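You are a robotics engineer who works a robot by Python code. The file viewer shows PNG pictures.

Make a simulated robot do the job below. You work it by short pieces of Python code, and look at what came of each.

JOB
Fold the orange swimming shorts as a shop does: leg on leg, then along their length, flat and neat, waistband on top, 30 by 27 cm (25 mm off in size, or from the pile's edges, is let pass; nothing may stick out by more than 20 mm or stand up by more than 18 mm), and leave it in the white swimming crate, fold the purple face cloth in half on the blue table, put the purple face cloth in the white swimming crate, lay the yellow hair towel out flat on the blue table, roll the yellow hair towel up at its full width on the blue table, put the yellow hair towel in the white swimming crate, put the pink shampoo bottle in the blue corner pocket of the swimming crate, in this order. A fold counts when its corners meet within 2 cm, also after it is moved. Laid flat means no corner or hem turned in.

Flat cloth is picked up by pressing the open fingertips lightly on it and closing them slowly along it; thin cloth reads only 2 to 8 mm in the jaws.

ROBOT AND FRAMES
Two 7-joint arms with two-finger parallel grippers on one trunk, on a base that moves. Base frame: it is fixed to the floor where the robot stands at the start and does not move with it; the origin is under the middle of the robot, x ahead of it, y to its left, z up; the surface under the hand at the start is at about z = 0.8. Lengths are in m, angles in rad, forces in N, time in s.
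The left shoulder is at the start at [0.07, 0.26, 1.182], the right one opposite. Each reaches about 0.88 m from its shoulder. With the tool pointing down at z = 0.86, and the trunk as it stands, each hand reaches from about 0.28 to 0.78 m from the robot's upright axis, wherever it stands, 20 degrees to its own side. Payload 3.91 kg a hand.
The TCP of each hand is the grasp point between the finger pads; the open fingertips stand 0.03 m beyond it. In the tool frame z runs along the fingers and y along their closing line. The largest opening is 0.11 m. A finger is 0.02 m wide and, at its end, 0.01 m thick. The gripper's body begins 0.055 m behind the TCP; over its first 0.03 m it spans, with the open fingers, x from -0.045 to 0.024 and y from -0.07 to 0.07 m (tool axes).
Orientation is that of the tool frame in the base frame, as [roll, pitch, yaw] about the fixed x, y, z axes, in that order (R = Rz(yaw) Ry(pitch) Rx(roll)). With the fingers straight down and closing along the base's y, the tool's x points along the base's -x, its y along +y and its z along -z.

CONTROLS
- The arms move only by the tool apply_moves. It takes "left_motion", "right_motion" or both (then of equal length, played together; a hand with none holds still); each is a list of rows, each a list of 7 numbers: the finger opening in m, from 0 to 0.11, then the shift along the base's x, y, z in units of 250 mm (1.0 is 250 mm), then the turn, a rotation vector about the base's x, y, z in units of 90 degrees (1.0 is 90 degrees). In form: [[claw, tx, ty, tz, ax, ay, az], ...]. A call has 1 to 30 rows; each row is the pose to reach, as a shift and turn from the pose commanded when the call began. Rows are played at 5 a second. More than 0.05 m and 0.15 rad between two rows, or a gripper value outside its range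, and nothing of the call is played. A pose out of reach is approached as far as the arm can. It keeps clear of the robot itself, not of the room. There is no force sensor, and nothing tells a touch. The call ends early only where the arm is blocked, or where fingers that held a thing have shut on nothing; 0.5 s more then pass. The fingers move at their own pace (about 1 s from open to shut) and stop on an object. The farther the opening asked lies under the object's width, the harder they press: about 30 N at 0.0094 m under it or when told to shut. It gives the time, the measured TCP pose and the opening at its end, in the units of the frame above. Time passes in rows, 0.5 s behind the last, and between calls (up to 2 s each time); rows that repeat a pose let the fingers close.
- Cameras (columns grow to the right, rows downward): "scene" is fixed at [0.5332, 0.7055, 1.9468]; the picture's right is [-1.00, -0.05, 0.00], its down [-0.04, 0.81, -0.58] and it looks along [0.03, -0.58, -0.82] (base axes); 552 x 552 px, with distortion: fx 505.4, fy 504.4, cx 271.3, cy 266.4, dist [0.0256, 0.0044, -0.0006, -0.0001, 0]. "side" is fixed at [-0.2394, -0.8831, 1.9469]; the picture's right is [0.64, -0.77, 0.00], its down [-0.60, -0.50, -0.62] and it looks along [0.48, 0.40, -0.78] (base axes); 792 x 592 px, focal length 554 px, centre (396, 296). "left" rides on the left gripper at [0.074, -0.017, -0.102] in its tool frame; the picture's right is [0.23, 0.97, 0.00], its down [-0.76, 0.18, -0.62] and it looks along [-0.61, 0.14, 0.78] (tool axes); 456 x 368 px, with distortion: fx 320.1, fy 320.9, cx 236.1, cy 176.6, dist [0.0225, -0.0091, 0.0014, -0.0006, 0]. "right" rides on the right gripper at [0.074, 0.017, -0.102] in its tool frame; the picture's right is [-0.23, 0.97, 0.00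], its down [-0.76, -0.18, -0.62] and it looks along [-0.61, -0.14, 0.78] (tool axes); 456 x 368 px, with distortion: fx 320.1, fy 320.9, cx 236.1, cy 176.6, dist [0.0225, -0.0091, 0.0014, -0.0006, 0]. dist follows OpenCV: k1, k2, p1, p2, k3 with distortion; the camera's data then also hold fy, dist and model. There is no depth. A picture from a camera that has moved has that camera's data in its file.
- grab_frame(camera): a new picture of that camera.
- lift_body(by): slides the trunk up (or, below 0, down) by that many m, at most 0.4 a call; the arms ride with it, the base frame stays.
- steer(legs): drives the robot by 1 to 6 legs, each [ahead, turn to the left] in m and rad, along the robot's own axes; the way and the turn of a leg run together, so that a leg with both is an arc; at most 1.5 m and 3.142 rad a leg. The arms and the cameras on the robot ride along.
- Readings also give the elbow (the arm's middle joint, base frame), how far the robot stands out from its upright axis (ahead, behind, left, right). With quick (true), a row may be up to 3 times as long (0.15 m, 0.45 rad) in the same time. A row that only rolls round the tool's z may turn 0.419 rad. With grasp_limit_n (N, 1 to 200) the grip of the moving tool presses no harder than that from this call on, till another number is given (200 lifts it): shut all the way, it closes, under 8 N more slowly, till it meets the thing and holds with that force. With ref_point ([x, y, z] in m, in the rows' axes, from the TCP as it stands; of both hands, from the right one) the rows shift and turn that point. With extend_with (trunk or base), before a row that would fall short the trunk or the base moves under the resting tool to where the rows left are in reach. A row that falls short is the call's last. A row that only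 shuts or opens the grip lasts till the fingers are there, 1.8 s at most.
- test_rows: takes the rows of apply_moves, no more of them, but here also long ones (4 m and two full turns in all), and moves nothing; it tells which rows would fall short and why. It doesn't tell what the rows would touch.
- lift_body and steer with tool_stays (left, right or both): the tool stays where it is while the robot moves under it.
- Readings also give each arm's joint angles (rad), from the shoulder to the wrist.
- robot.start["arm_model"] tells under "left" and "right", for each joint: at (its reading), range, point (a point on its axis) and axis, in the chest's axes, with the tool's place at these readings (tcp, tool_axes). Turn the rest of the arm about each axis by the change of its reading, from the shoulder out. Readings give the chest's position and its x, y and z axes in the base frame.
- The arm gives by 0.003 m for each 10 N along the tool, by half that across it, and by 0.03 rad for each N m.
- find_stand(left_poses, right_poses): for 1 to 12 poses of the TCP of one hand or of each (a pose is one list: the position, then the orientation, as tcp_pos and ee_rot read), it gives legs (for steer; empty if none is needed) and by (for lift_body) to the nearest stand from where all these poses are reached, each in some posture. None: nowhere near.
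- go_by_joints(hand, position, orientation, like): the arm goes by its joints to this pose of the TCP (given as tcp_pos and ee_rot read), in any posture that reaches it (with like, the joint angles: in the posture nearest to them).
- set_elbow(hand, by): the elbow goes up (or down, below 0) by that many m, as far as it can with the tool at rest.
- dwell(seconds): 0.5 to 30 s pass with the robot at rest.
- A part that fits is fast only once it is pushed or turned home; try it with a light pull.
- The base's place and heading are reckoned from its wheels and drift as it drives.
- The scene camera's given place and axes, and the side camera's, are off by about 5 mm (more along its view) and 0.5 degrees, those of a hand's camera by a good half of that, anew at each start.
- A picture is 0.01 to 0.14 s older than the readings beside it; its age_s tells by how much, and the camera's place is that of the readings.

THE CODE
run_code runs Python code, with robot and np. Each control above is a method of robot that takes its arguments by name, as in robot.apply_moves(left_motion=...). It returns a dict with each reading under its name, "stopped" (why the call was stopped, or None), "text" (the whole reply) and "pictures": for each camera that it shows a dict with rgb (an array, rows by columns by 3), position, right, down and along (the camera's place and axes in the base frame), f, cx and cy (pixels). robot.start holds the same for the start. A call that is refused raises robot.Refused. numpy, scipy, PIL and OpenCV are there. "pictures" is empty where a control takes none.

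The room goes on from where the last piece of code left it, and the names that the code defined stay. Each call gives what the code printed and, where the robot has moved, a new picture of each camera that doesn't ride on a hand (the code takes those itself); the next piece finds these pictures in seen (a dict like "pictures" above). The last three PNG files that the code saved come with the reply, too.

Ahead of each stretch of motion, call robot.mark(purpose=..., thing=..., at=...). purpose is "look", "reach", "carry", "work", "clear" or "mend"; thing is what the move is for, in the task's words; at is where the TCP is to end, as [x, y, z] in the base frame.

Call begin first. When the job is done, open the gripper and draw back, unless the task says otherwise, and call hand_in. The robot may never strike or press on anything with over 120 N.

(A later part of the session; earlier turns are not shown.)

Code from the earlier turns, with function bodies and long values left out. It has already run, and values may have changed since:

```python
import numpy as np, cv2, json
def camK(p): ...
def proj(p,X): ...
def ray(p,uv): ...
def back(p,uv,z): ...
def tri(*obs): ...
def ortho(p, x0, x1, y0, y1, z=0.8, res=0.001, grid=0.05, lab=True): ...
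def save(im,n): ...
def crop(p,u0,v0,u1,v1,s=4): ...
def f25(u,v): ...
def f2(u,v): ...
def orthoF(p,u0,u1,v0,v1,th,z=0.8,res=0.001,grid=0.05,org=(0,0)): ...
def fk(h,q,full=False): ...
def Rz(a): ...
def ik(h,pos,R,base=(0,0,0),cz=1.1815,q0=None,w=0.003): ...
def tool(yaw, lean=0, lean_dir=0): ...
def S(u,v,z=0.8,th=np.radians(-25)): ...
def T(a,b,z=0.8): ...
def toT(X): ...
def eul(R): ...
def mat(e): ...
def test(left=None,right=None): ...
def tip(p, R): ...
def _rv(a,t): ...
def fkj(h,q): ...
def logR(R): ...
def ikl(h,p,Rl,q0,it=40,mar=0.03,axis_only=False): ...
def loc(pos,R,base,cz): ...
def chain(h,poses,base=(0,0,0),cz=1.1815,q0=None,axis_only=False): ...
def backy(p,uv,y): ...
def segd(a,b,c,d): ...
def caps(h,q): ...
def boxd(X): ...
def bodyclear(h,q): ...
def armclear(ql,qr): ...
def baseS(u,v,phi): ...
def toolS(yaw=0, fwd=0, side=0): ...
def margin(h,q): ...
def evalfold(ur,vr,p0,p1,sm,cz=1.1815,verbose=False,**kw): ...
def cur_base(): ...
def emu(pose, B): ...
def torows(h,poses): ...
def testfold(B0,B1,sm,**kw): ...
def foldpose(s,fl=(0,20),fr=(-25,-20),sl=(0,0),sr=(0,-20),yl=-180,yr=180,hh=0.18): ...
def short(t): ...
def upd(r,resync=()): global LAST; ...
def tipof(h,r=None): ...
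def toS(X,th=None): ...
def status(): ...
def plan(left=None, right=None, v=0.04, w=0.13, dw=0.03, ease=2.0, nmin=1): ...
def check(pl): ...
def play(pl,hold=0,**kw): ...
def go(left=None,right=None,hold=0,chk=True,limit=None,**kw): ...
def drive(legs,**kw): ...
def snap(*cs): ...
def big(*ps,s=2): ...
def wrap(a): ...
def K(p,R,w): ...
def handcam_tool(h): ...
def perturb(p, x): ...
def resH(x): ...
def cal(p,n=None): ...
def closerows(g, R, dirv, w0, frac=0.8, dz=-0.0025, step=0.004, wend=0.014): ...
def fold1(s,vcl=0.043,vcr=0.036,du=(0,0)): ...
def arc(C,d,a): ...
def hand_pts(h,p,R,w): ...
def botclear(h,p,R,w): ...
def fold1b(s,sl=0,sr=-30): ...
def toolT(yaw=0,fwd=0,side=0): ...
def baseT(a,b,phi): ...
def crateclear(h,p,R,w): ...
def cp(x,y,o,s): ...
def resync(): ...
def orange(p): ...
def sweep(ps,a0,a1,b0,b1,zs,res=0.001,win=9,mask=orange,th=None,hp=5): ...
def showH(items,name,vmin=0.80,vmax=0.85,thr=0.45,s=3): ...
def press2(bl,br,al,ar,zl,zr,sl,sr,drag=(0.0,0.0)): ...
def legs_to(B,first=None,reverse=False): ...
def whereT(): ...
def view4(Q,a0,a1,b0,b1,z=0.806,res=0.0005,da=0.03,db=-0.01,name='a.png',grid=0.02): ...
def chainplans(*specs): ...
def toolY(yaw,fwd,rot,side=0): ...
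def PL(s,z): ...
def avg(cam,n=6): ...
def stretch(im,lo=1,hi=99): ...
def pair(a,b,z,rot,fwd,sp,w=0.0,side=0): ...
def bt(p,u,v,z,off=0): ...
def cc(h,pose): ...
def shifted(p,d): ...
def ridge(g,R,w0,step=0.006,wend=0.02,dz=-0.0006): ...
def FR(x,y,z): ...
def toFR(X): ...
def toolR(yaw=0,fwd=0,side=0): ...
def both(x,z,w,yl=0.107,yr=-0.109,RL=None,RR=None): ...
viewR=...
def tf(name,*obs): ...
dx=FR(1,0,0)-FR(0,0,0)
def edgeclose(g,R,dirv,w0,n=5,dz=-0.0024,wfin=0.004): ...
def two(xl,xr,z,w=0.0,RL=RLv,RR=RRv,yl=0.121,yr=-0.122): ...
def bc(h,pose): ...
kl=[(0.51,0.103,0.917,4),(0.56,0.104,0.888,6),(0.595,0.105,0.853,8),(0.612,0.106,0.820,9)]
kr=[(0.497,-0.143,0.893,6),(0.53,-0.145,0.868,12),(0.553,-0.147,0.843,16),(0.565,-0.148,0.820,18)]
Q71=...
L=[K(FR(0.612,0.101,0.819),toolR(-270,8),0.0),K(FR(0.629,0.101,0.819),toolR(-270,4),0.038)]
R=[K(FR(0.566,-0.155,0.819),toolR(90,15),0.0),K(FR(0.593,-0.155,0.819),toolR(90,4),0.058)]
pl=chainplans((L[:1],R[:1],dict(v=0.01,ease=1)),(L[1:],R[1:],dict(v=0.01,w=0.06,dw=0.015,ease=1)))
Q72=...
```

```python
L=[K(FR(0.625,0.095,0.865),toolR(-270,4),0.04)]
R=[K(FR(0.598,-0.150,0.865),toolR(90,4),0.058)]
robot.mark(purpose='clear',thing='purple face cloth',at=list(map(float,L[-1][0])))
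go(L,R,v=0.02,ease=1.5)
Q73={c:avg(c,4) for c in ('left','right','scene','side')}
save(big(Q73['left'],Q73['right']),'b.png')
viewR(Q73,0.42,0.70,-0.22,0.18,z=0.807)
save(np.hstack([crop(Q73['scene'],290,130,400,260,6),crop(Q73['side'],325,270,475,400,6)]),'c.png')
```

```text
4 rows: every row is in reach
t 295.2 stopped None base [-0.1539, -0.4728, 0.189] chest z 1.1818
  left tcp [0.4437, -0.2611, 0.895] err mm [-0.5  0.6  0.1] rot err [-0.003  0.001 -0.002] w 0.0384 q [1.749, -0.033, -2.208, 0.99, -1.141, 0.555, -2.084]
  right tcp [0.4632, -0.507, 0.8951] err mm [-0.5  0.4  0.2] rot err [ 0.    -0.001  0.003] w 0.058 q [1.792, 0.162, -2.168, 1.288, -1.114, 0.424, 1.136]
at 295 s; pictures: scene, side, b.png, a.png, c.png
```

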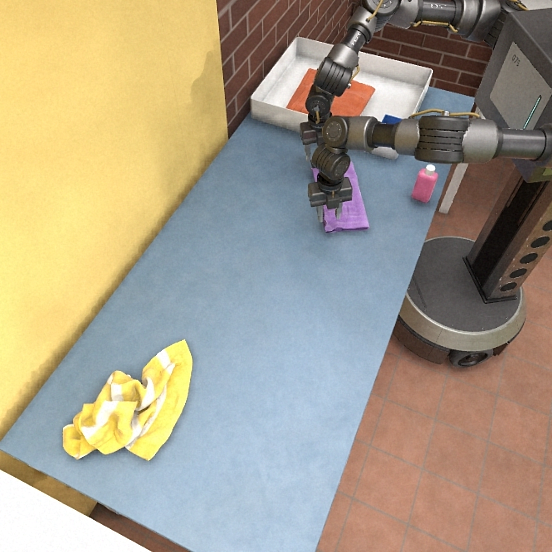

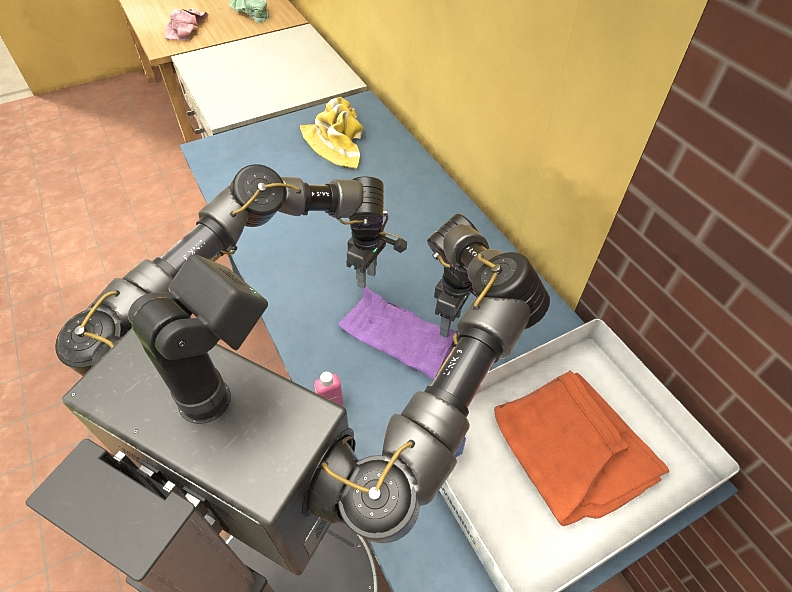

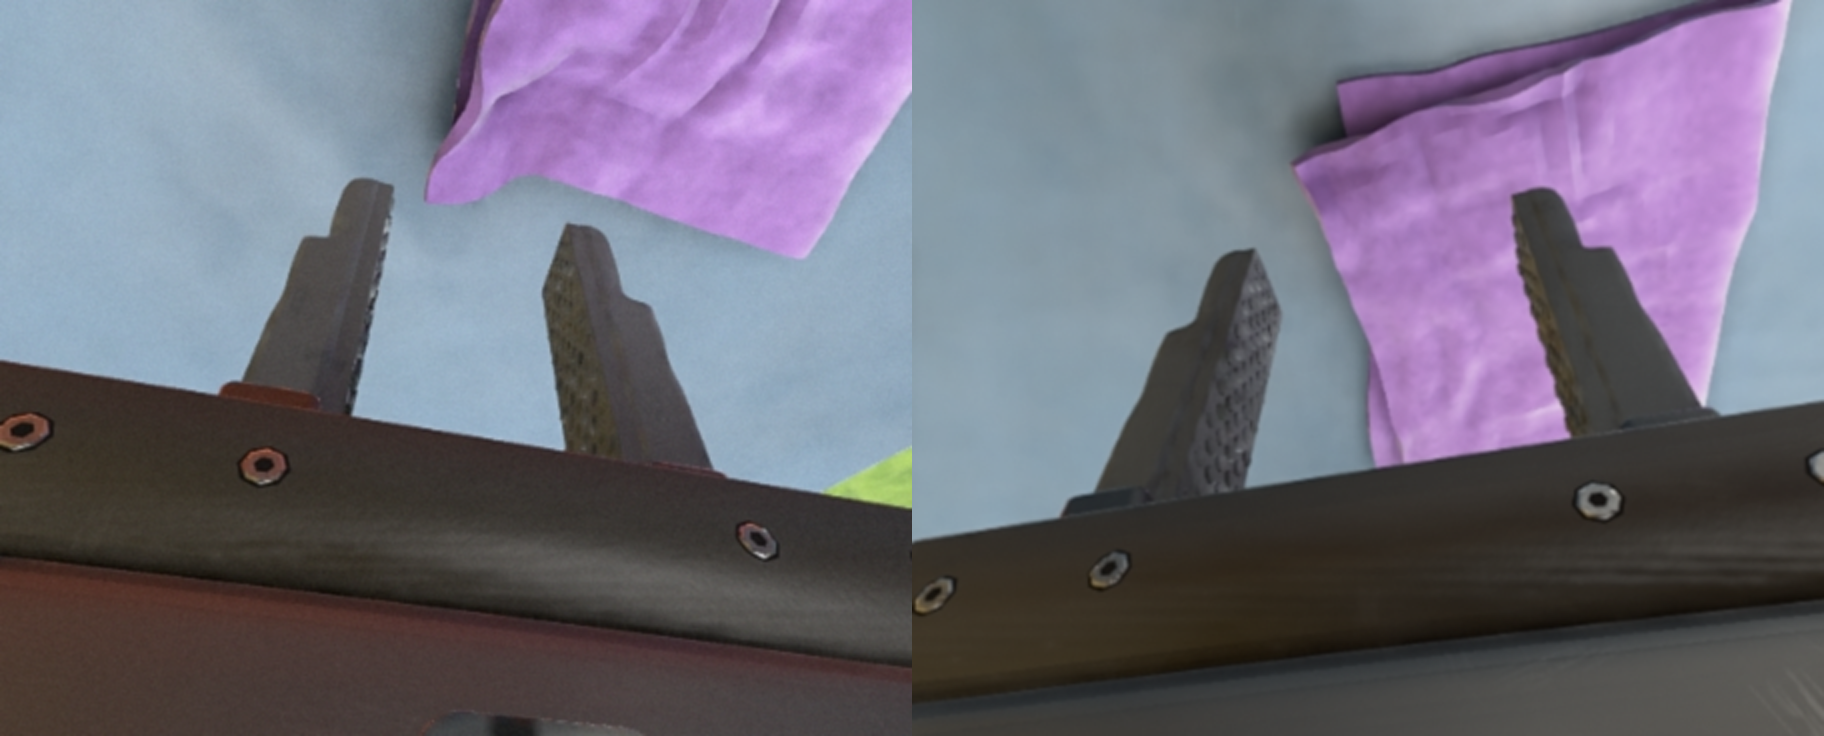

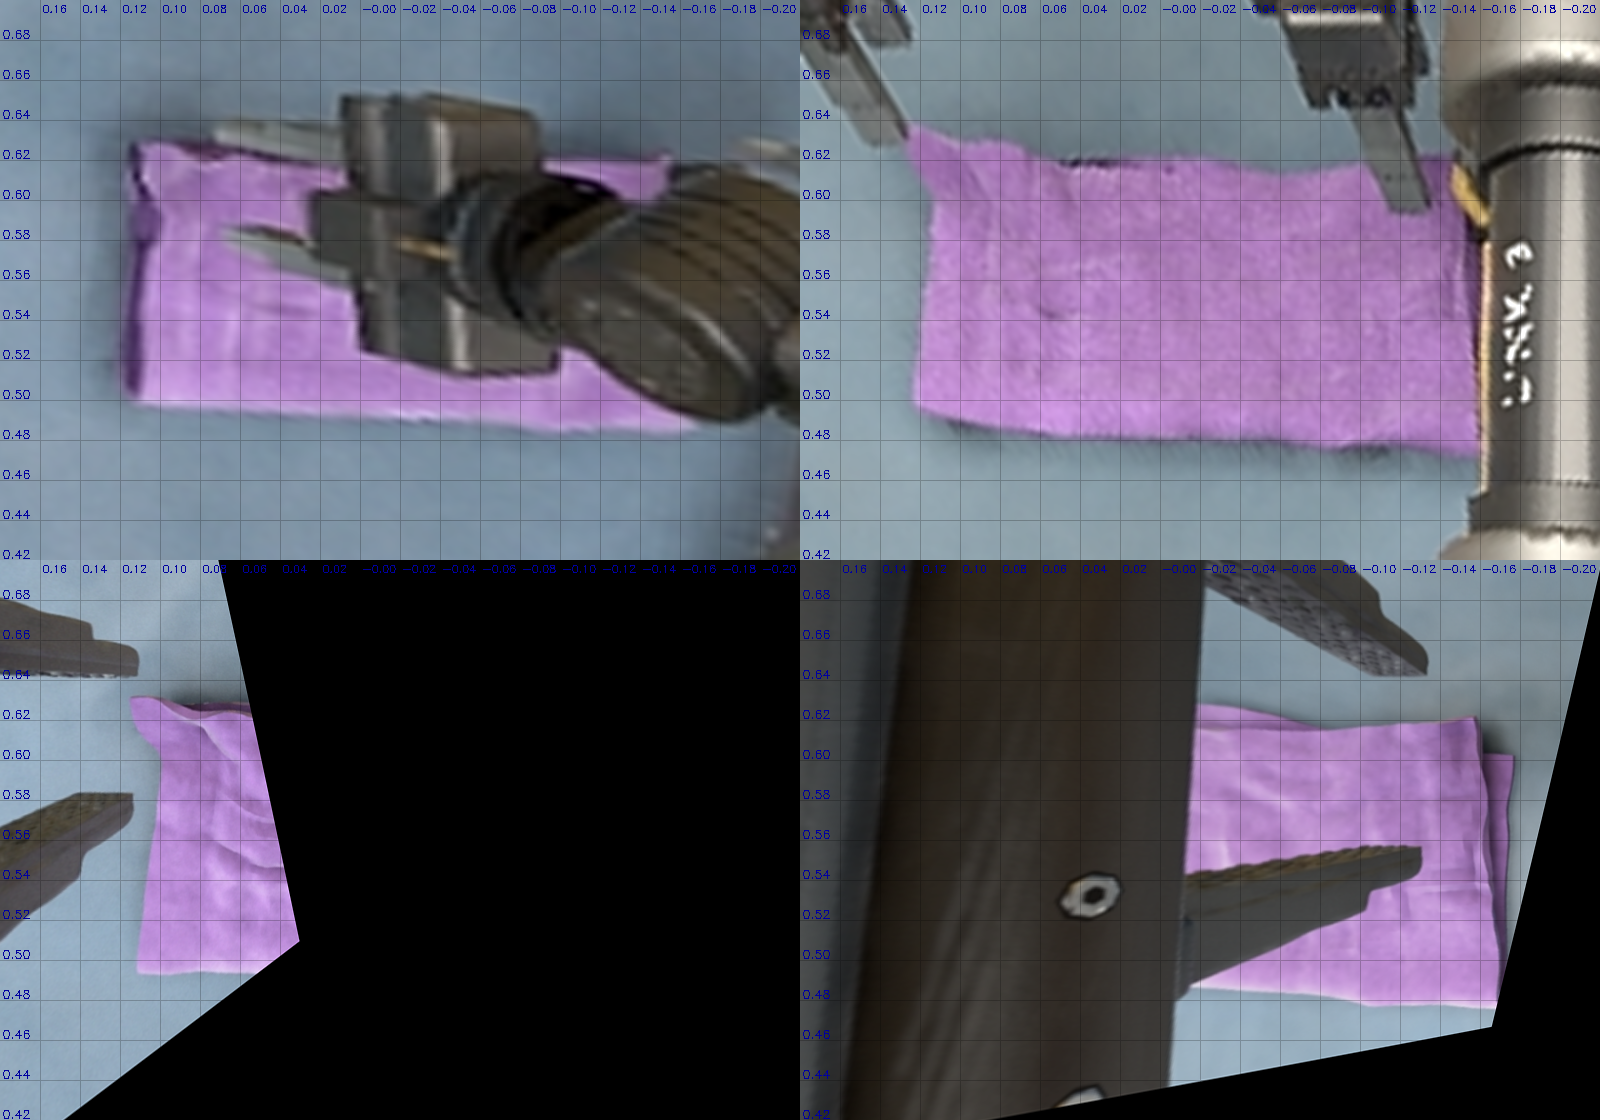

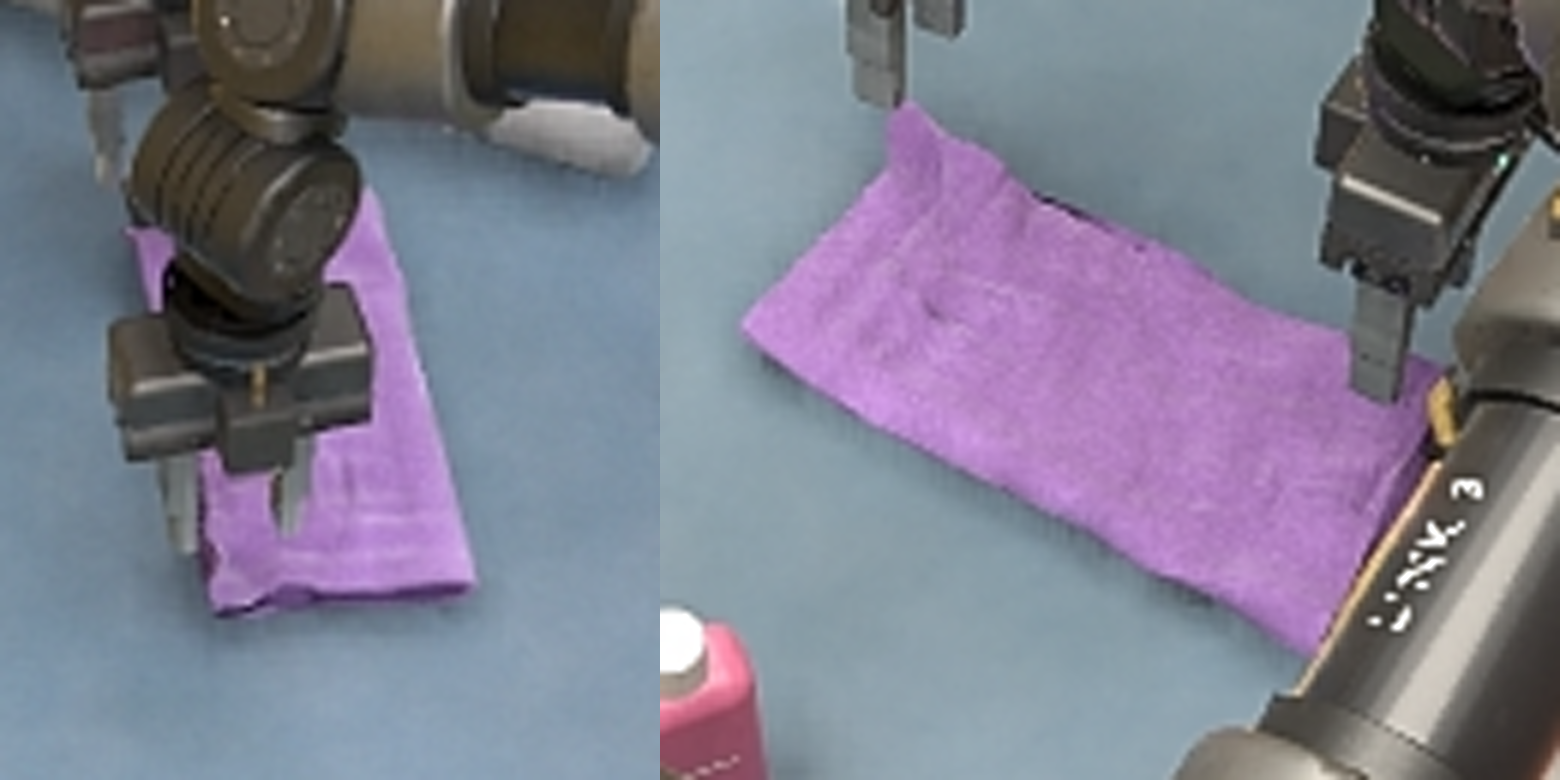

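```python
def tr(h,obs):
    off=912 if h=='right' else 0
    X,e=tri(*[(cal(Q[h]),f2(u-off,v)) for Q,u,v in obs]); return toFR(X).round(4),np.round(e,4)
print('R upper top',tr('right',[(Q72,1284,277),(Q73,1297,168)]))
print('R upper bot',tr('right',[(Q72,1271,270),(Q73,1291,163)]))
print('R lower',tr('right',[(Q71,1186,188),(Q72,1322,165),(Q73,1338,84)]))
print('L upper',tr('left',[(Q72,446,265),(Q73,427,202)]))
print('L lower',[toFR(back(cal(Q71['left']),f2(413,176),z)).round(4) for z in (0.803,0.806)])
print('L fold',tr('left',[(Q72,908,330),(Q73,805,259)]))
for Q,h,u,v in [(Q72,'right',1284,277),(Q73,'right',1297,168),(Q72,'left',446,265),(Q73,'left',427,202)]:
    print(h,[toFR(back(cal(Q[h]),f2(u-(912 if h=='right' else 0),v),z)).round(4) for z in (0.807,0.815,0.825)])
```

```text
R upper top (array([ 0.616, -0.164,  0.832]), array([0.001, 0.001]))
R upper bot (array([ 0.618, -0.166,  0.831]), array([0.001, 0.001]))
R lower (array([ 0.602, -0.177,  0.811]), array([0.001, 0.001, 0.   ]))
L upper (array([0.631, 0.118, 0.802]), array([0.001, 0.001]))
L lower [array([0.626, 0.1  , 0.803]), array([0.626, 0.098, 0.806])]
L fold (array([0.501, 0.107, 0.817]), array([0., 0.]))
right [array([ 0.621, -0.15 ,  0.807]), array([ 0.619, -0.154,  0.815]), array([ 0.616, -0.16 ,  0.825])]
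right [array([ 0.621, -0.156,  0.807]), array([ 0.619, -0.159,  0.815]), array([ 0.618, -0.162,  0.825])]
left [array([0.632, 0.115, 0.807]), array([0.633, 0.11 , 0.815]), array([0.635, 0.104, 0.825])]
left [array([0.631, 0.115, 0.807]), array([0.632, 0.111, 0.815]), array([0.633, 0.106, 0.825])]
at 295 s; pictures: none, as the robot has not moved
```

```python
Rr=toolR(90,11); w0=0.058
def farfinger(x,y,z,R,w): # pose whose far fingertip is at x,y,z
    yv=R[:,1]*np.sign(R[:,1]@dx)
    return K(FR(x,y,z)-yv*(w/2+0.006),R,w)
a=[farfinger(0.614,-0.150,0.832,Rr,w0),farfinger(0.618,-0.150,0.812,Rr,w0),farfinger(0.6185,-0.150,0.8012,Rr,w0)]
b=[farfinger(0.6085,-0.167,0.8012,Rr,w0)]
c=[farfinger(0.6085,-0.167,0.83,Rr,w0)]
robot.mark(purpose='work',thing='purple face cloth',at=list(map(float,b[-1][0])))
pl=chainplans((None,a,dict(v=0.015,ease=1.5)),(None,b,dict(v=0.005,ease=1)))
if check(pl):
    play(pl)
    Q74={c:avg(c,3) for c in ('left','right','scene','side')}
    save(big(Q74['left'],Q74['right']),'b.png')
    viewR(Q74,0.42,0.70,-0.22,0.18,z=0.807)
```

```text
11 rows: every row is in reach
t 297.8 stopped None base [-0.1539, -0.4728, 0.189] chest z 1.1808
  left tcp [0.4435, -0.2612, 0.895] err mm [-0.7  0.5  0.1] rot err [-0.003  0.001 -0.002] w 0.0384 q [1.749, -0.035, -2.21, 0.988, -1.143, 0.559, -2.084]
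  right tcp [0.4475, -0.5262, 0.8392] err mm [0.5 1.7 1.9] rot err [ 0.004 -0.01   0.005] w 0.058 q [1.674, 0.164, -2.182, 1.201, -1.134, 0.463, 1.051]
at 298 s; pictures: scene, side, b.png, a.png
```

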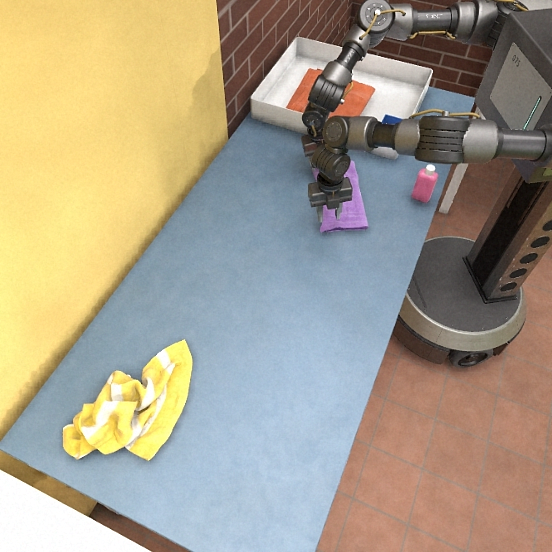

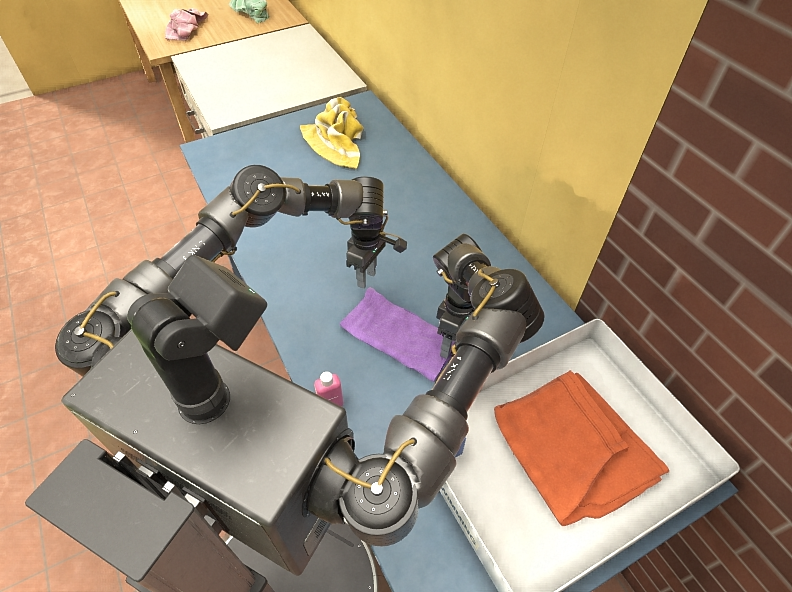

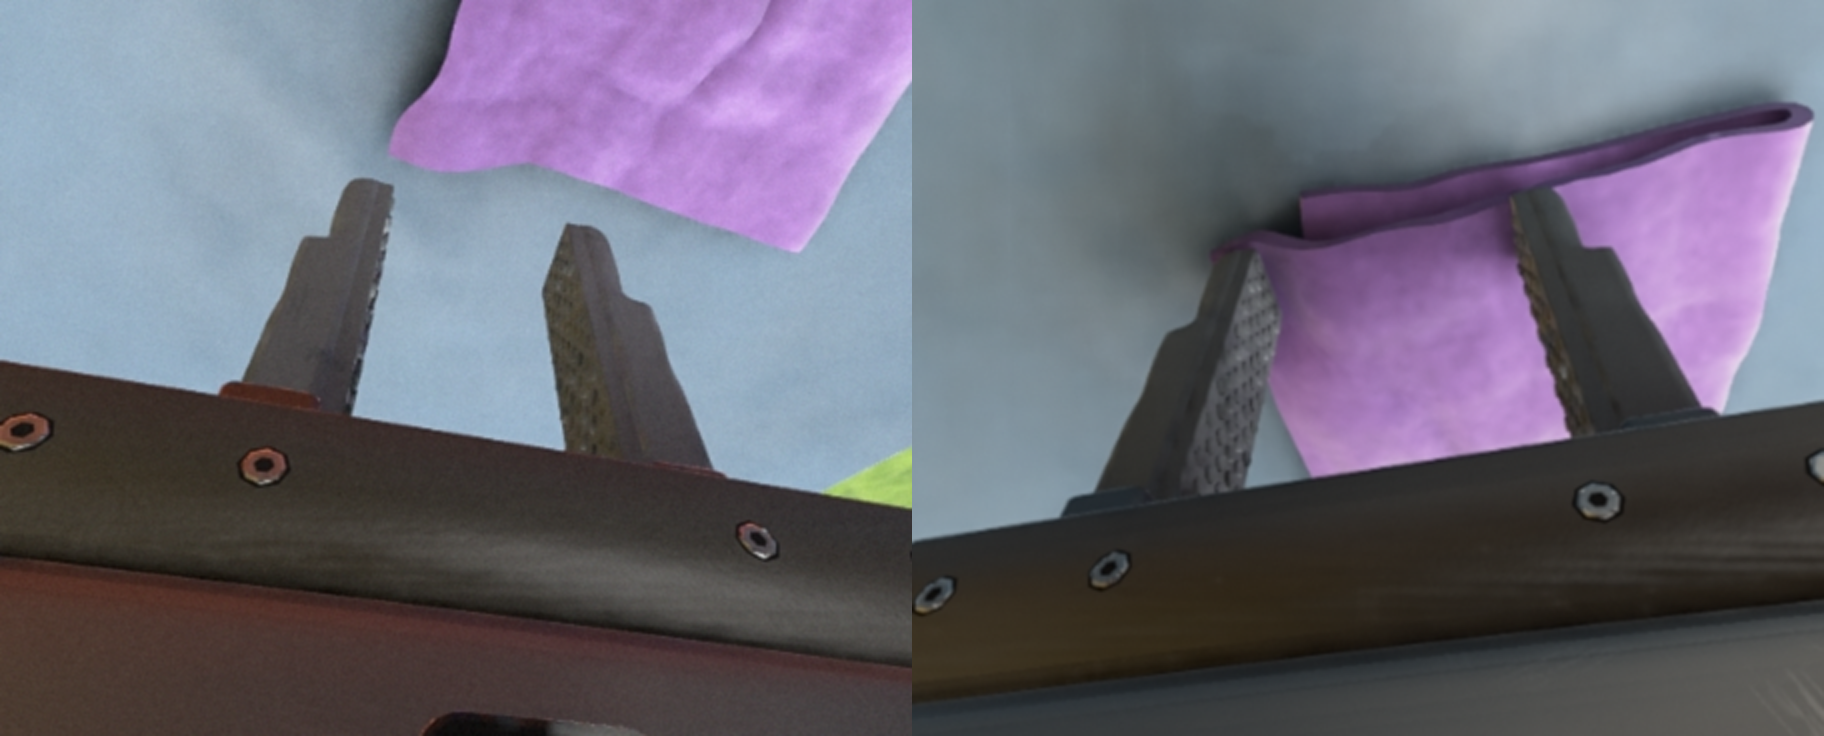

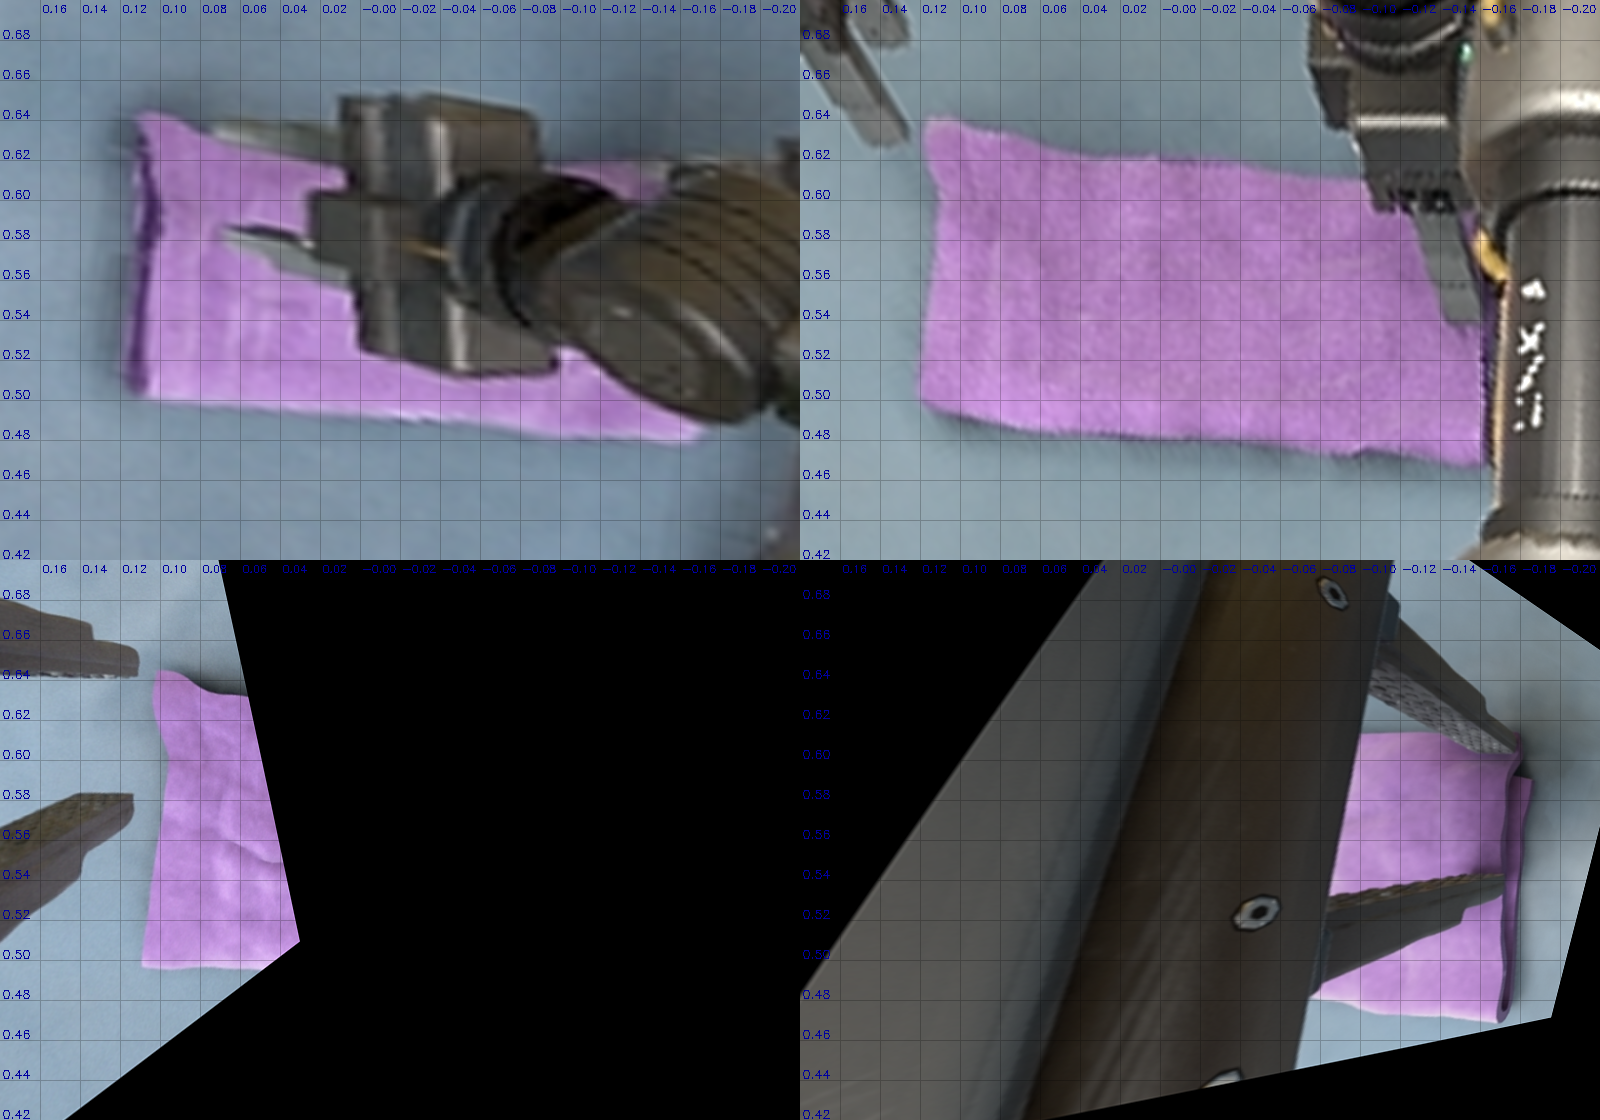

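```python
a=[farfinger(0.610,-0.167,0.815,toolR(90,9),0.056),K(FR(0.616,-0.168,0.835),toolR(90,4),0.044)]
robot.mark(purpose='mend',thing='purple face cloth',at=list(map(float,a[-1][0])))
go(None,a,v=0.015,w=0.06,ease=1.5)
Q75={c:avg(c,4) for c in ('left','right','scene','side')}
save(big(Q75['left'],Q75['right']),'b.png')
viewR(Q75,0.42,0.70,-0.22,0.18,z=0.807)
save(np.hstack([crop(Q75['scene'],305,195,385,245,12)]),'c.png')
```

```text
6 rows: every row is in reach
t 299.3 stopped None base [-0.1539, -0.4728, 0.189] chest z 1.1808
  left tcp [0.444, -0.2613, 0.8947] err mm [-0.2  0.4 -0.2] rot err [-0.003  0.003 -0.002] w 0.0384 q [1.749, -0.035, -2.21, 0.988, -1.143, 0.559, -2.084]
  right tcp [0.4848, -0.5214, 0.8646] err mm [ 0.1  0.3 -0.3] rot err [-0.003 -0.001 -0.   ] w 0.0439 q [1.716, 0.155, -2.176, 1.147, -1.124, 0.419, 1.026]
at 299 s; pictures: scene, side, b.png, a.png, c.png
```

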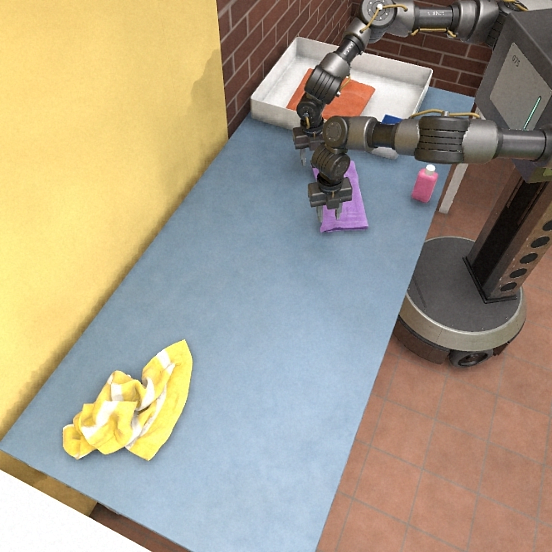

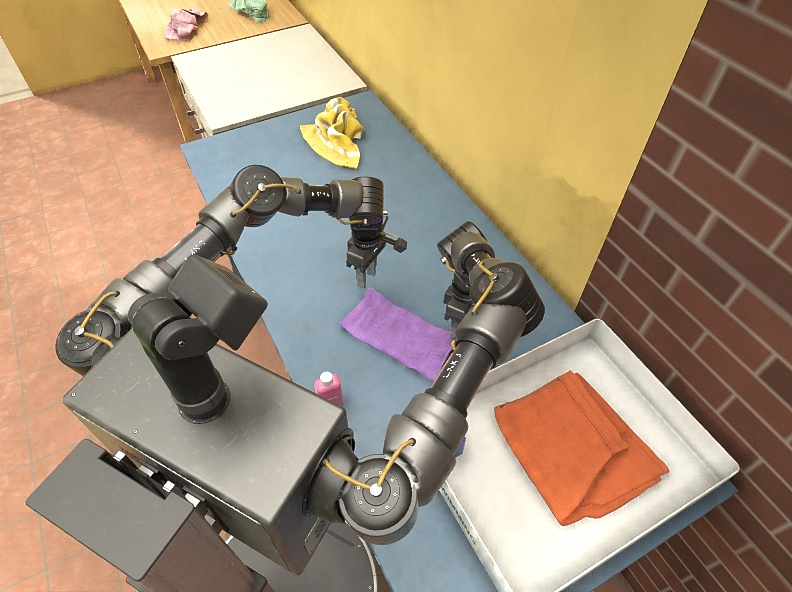

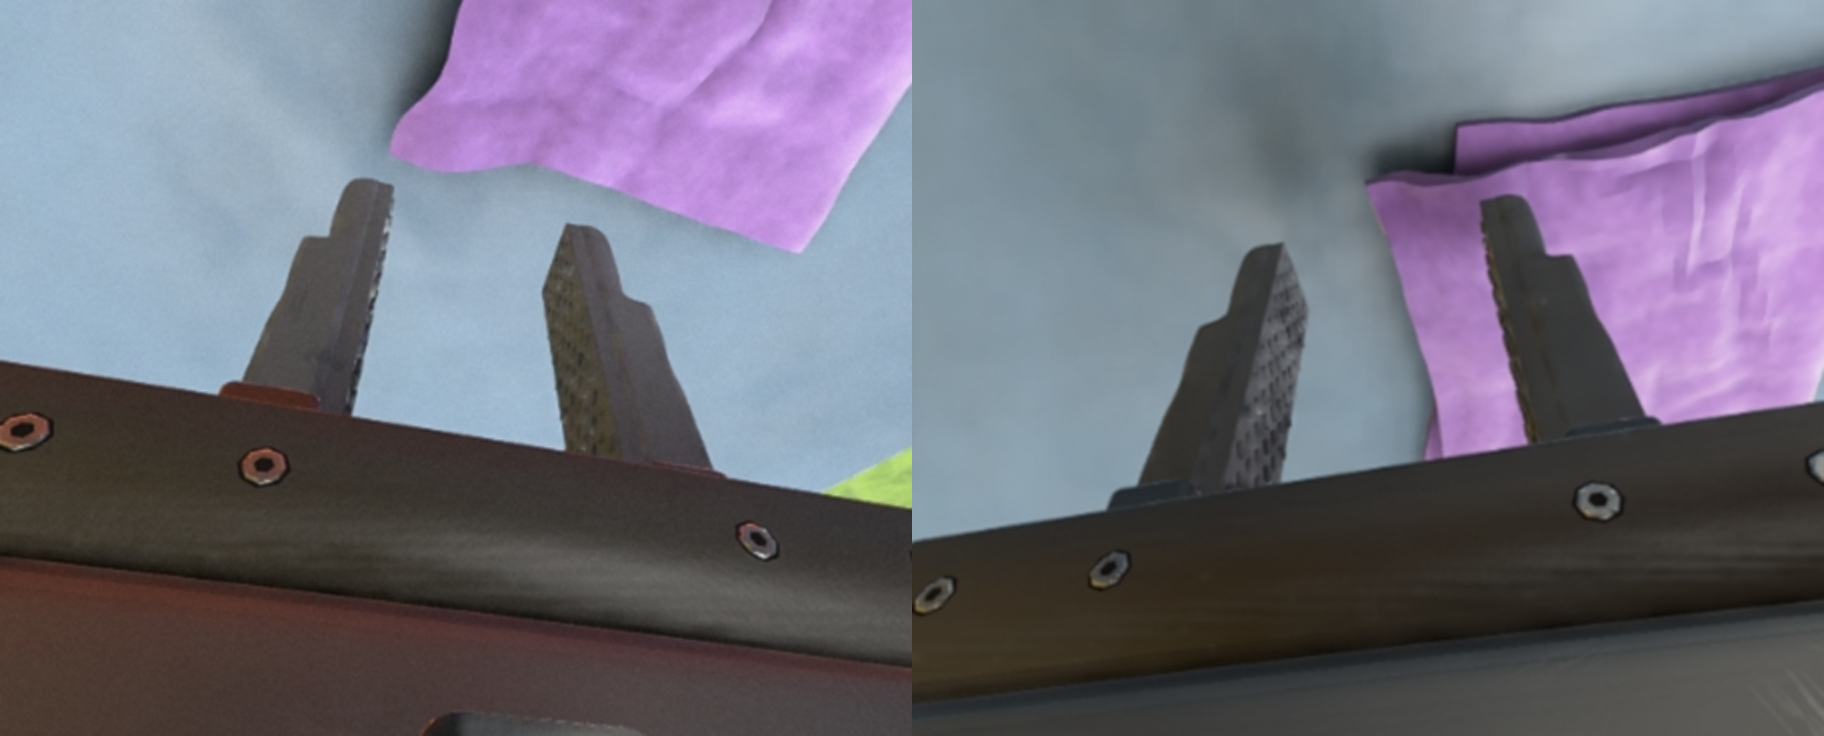

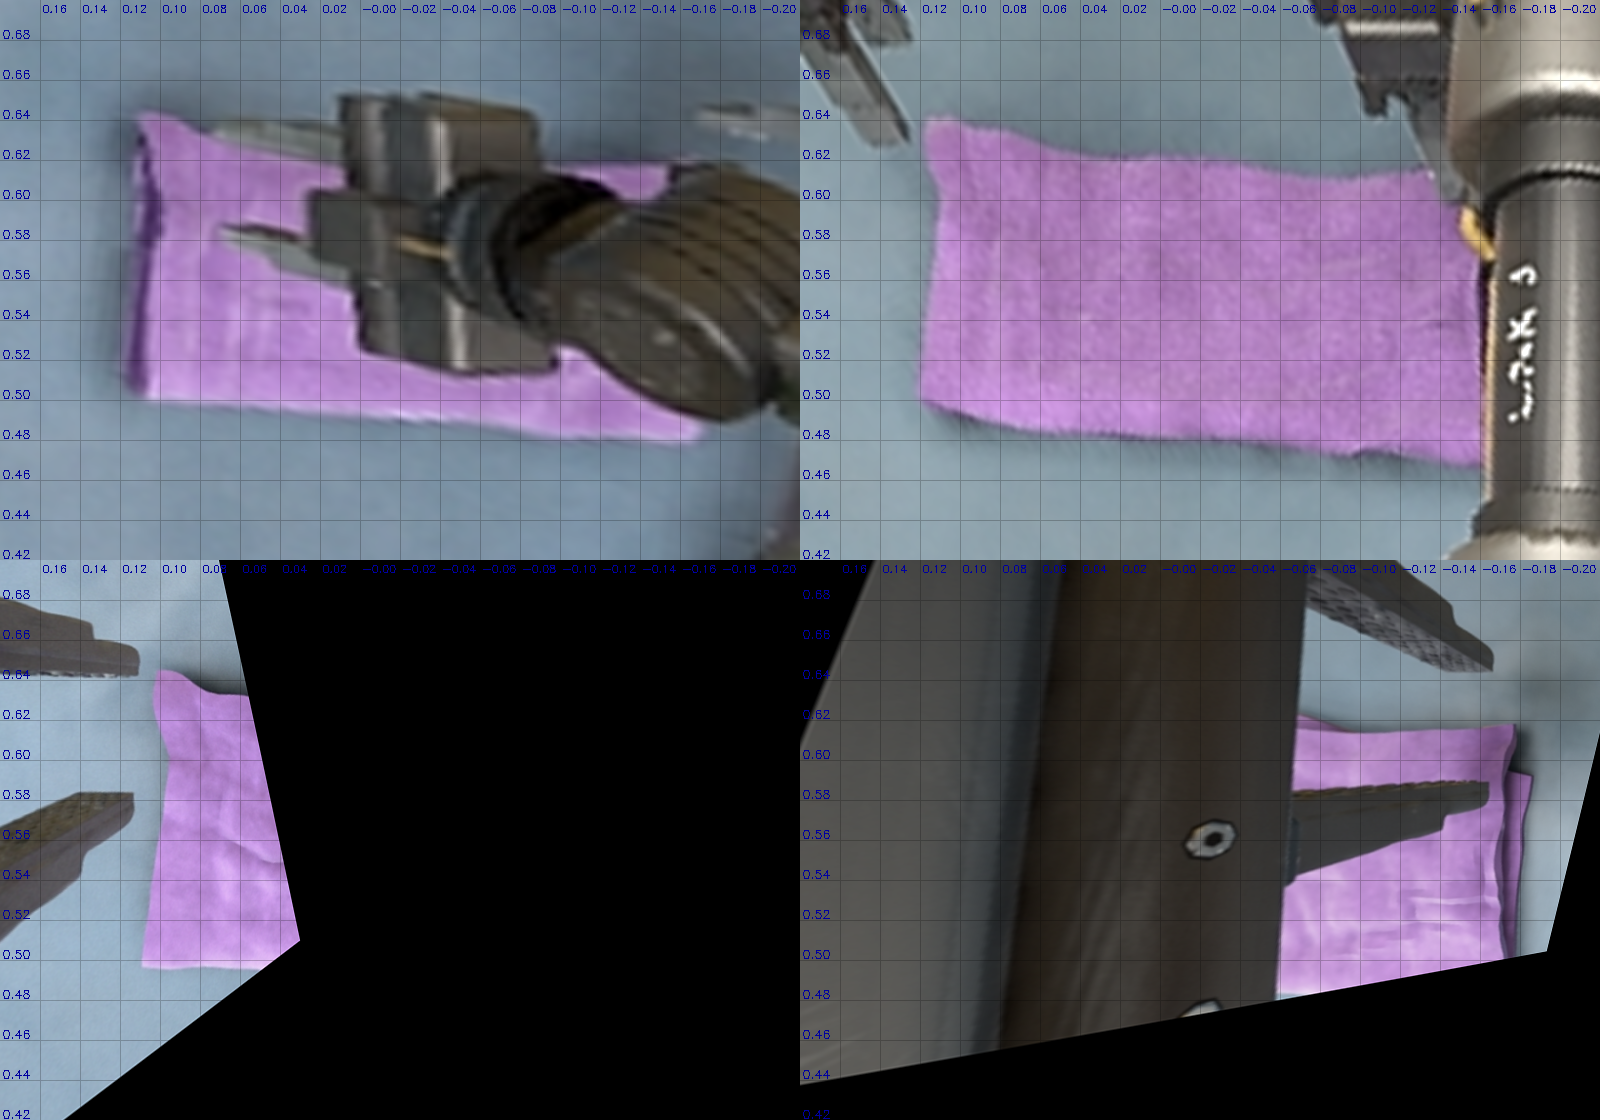

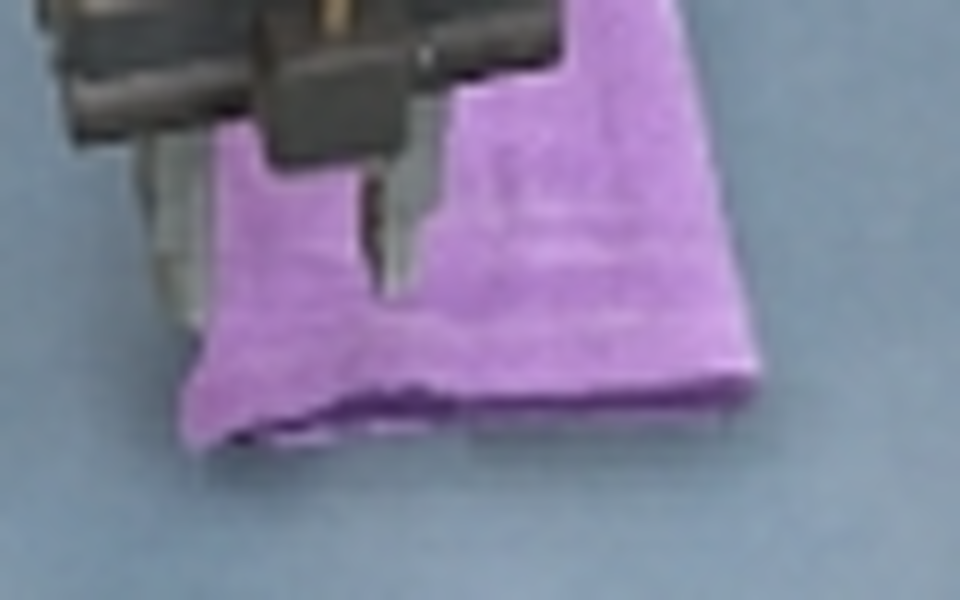

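```python
sc=avg('scene',16)
im=crop(sc,314,218,346,240,30).astype(np.float32)
pm=np.clip((im[...,0]-im[...,1]+30)*2.6,0,255).astype(np.uint8)
save(np.vstack([im.astype(np.uint8),np.dstack([pm]*3)]),'c.png')
def sp(u,v,z): return toFR(back(shifted(sc,(0.024,-0.004)),[314+(u+.5)/30-.5,218+(v+.5)/30-.5],z)).round(4)
```

```text
at 299 s; pictures: c.png
```

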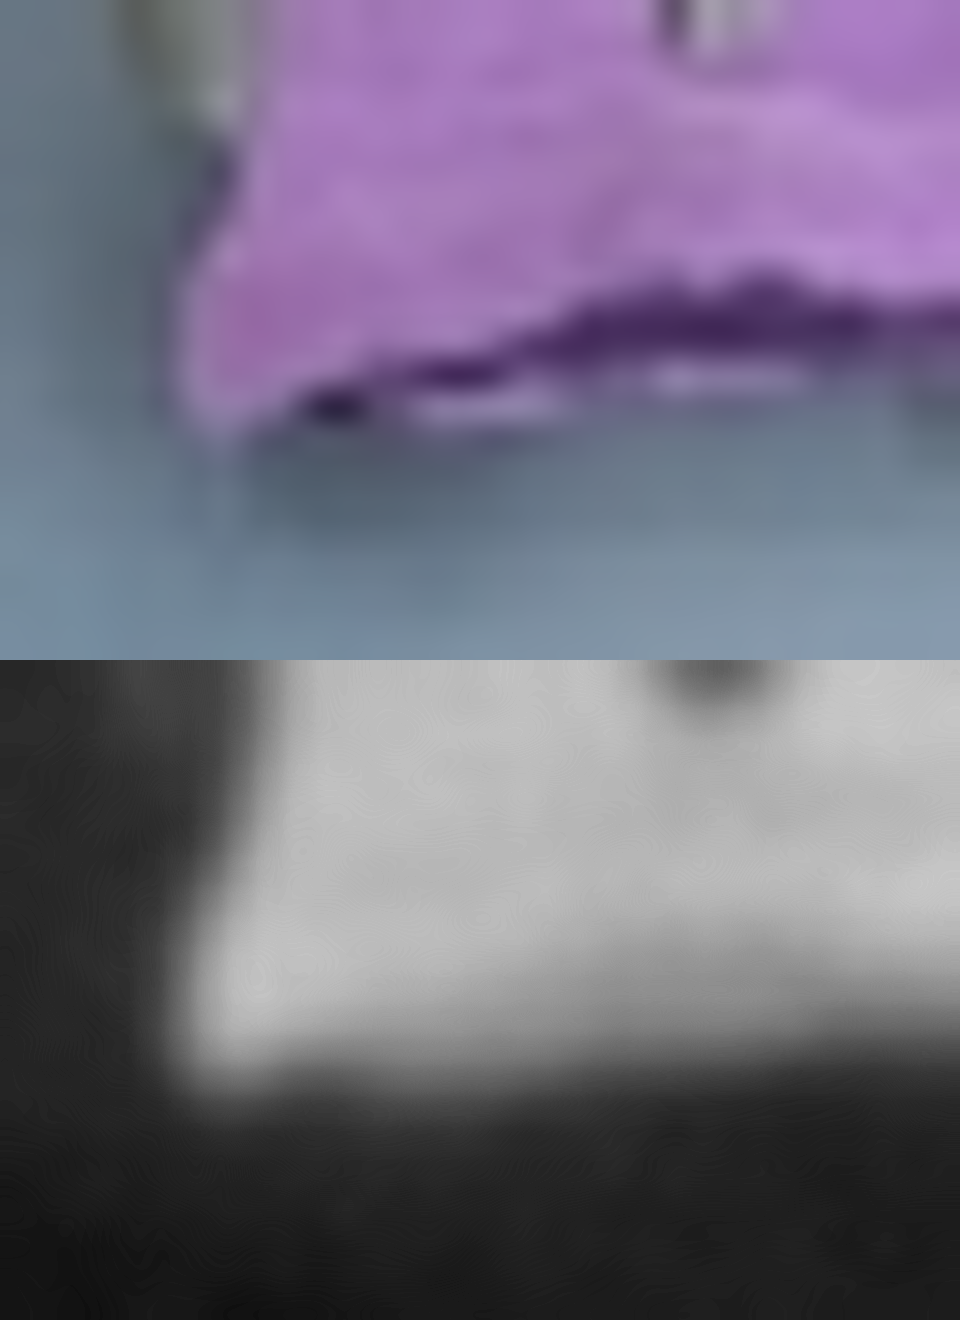

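```python
def nearfinger(x,y,z,R,w,wcmd=None): # pose whose near fingertip's inner face is at x,y,z
    yv=R[:,1]*np.sign(R[:,1]@dx)
    return K(FR(x,y,z)+yv*(w/2),R,w if wcmd is None else wcmd)
RL=toolR(-270,5); RR=toolR(90,5)
gl=(0.631,0.092); gr=(0.596,-0.168)
La=[nearfinger(*gl,0.83,RL,0.04),nearfinger(*gl,0.8058,RL,0.04)]
Ra=[nearfinger(*gr,0.828,RR,0.044),nearfinger(*gr,0.8058,RR,0.044)]
pl=plan(La,Ra,v=0.016,ease=1.5)
for (wl,wr,c) in [(0.032,0.035,None),(0.024,0.026,None),(0.017,0.018,None),(0.012,0.012,None),(0.007,0.007,0.0),(0.003,0.003,0.0)]:
    pl['left'].append(nearfinger(*gl,0.8055,RL,wl,c)); pl['right'].append(nearfinger(*gr,0.8055,RR,wr,c))
robot.mark(purpose='mend',thing='purple face cloth',at=list(map(float,pl['left'][-1][0])))
if check(pl):
    play(pl)
    Q76={c:avg(c,3) for c in ('left','right','scene','side')}
    save(big(Q76['left'],Q76['right']),'b.png')
    viewR(Q76,0.42,0.70,-0.22,0.18,z=0.807)
```

```text
13 rows: every row is in reach
t 302.2 stopped None base [-0.1538, -0.4728, 0.189] chest z 1.1829
  left tcp [0.452, -0.2627, 0.8358] err mm [-0.6  0.4  0.5] rot err [-0.002 -0.    -0.   ] w 0.0032 q [1.62, -0.112, -2.307, 0.798, -1.075, 0.607, -2.131]
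  right tcp [0.4671, -0.5245, 0.8361] err mm [0.  0.6 0.8] rot err [ 0.    -0.002 -0.002] w 0.0037 q [1.669, 0.176, -2.176, 1.203, -1.087, 0.37, 1.066]
at 302 s; pictures: scene, side, b.png, a.png
```

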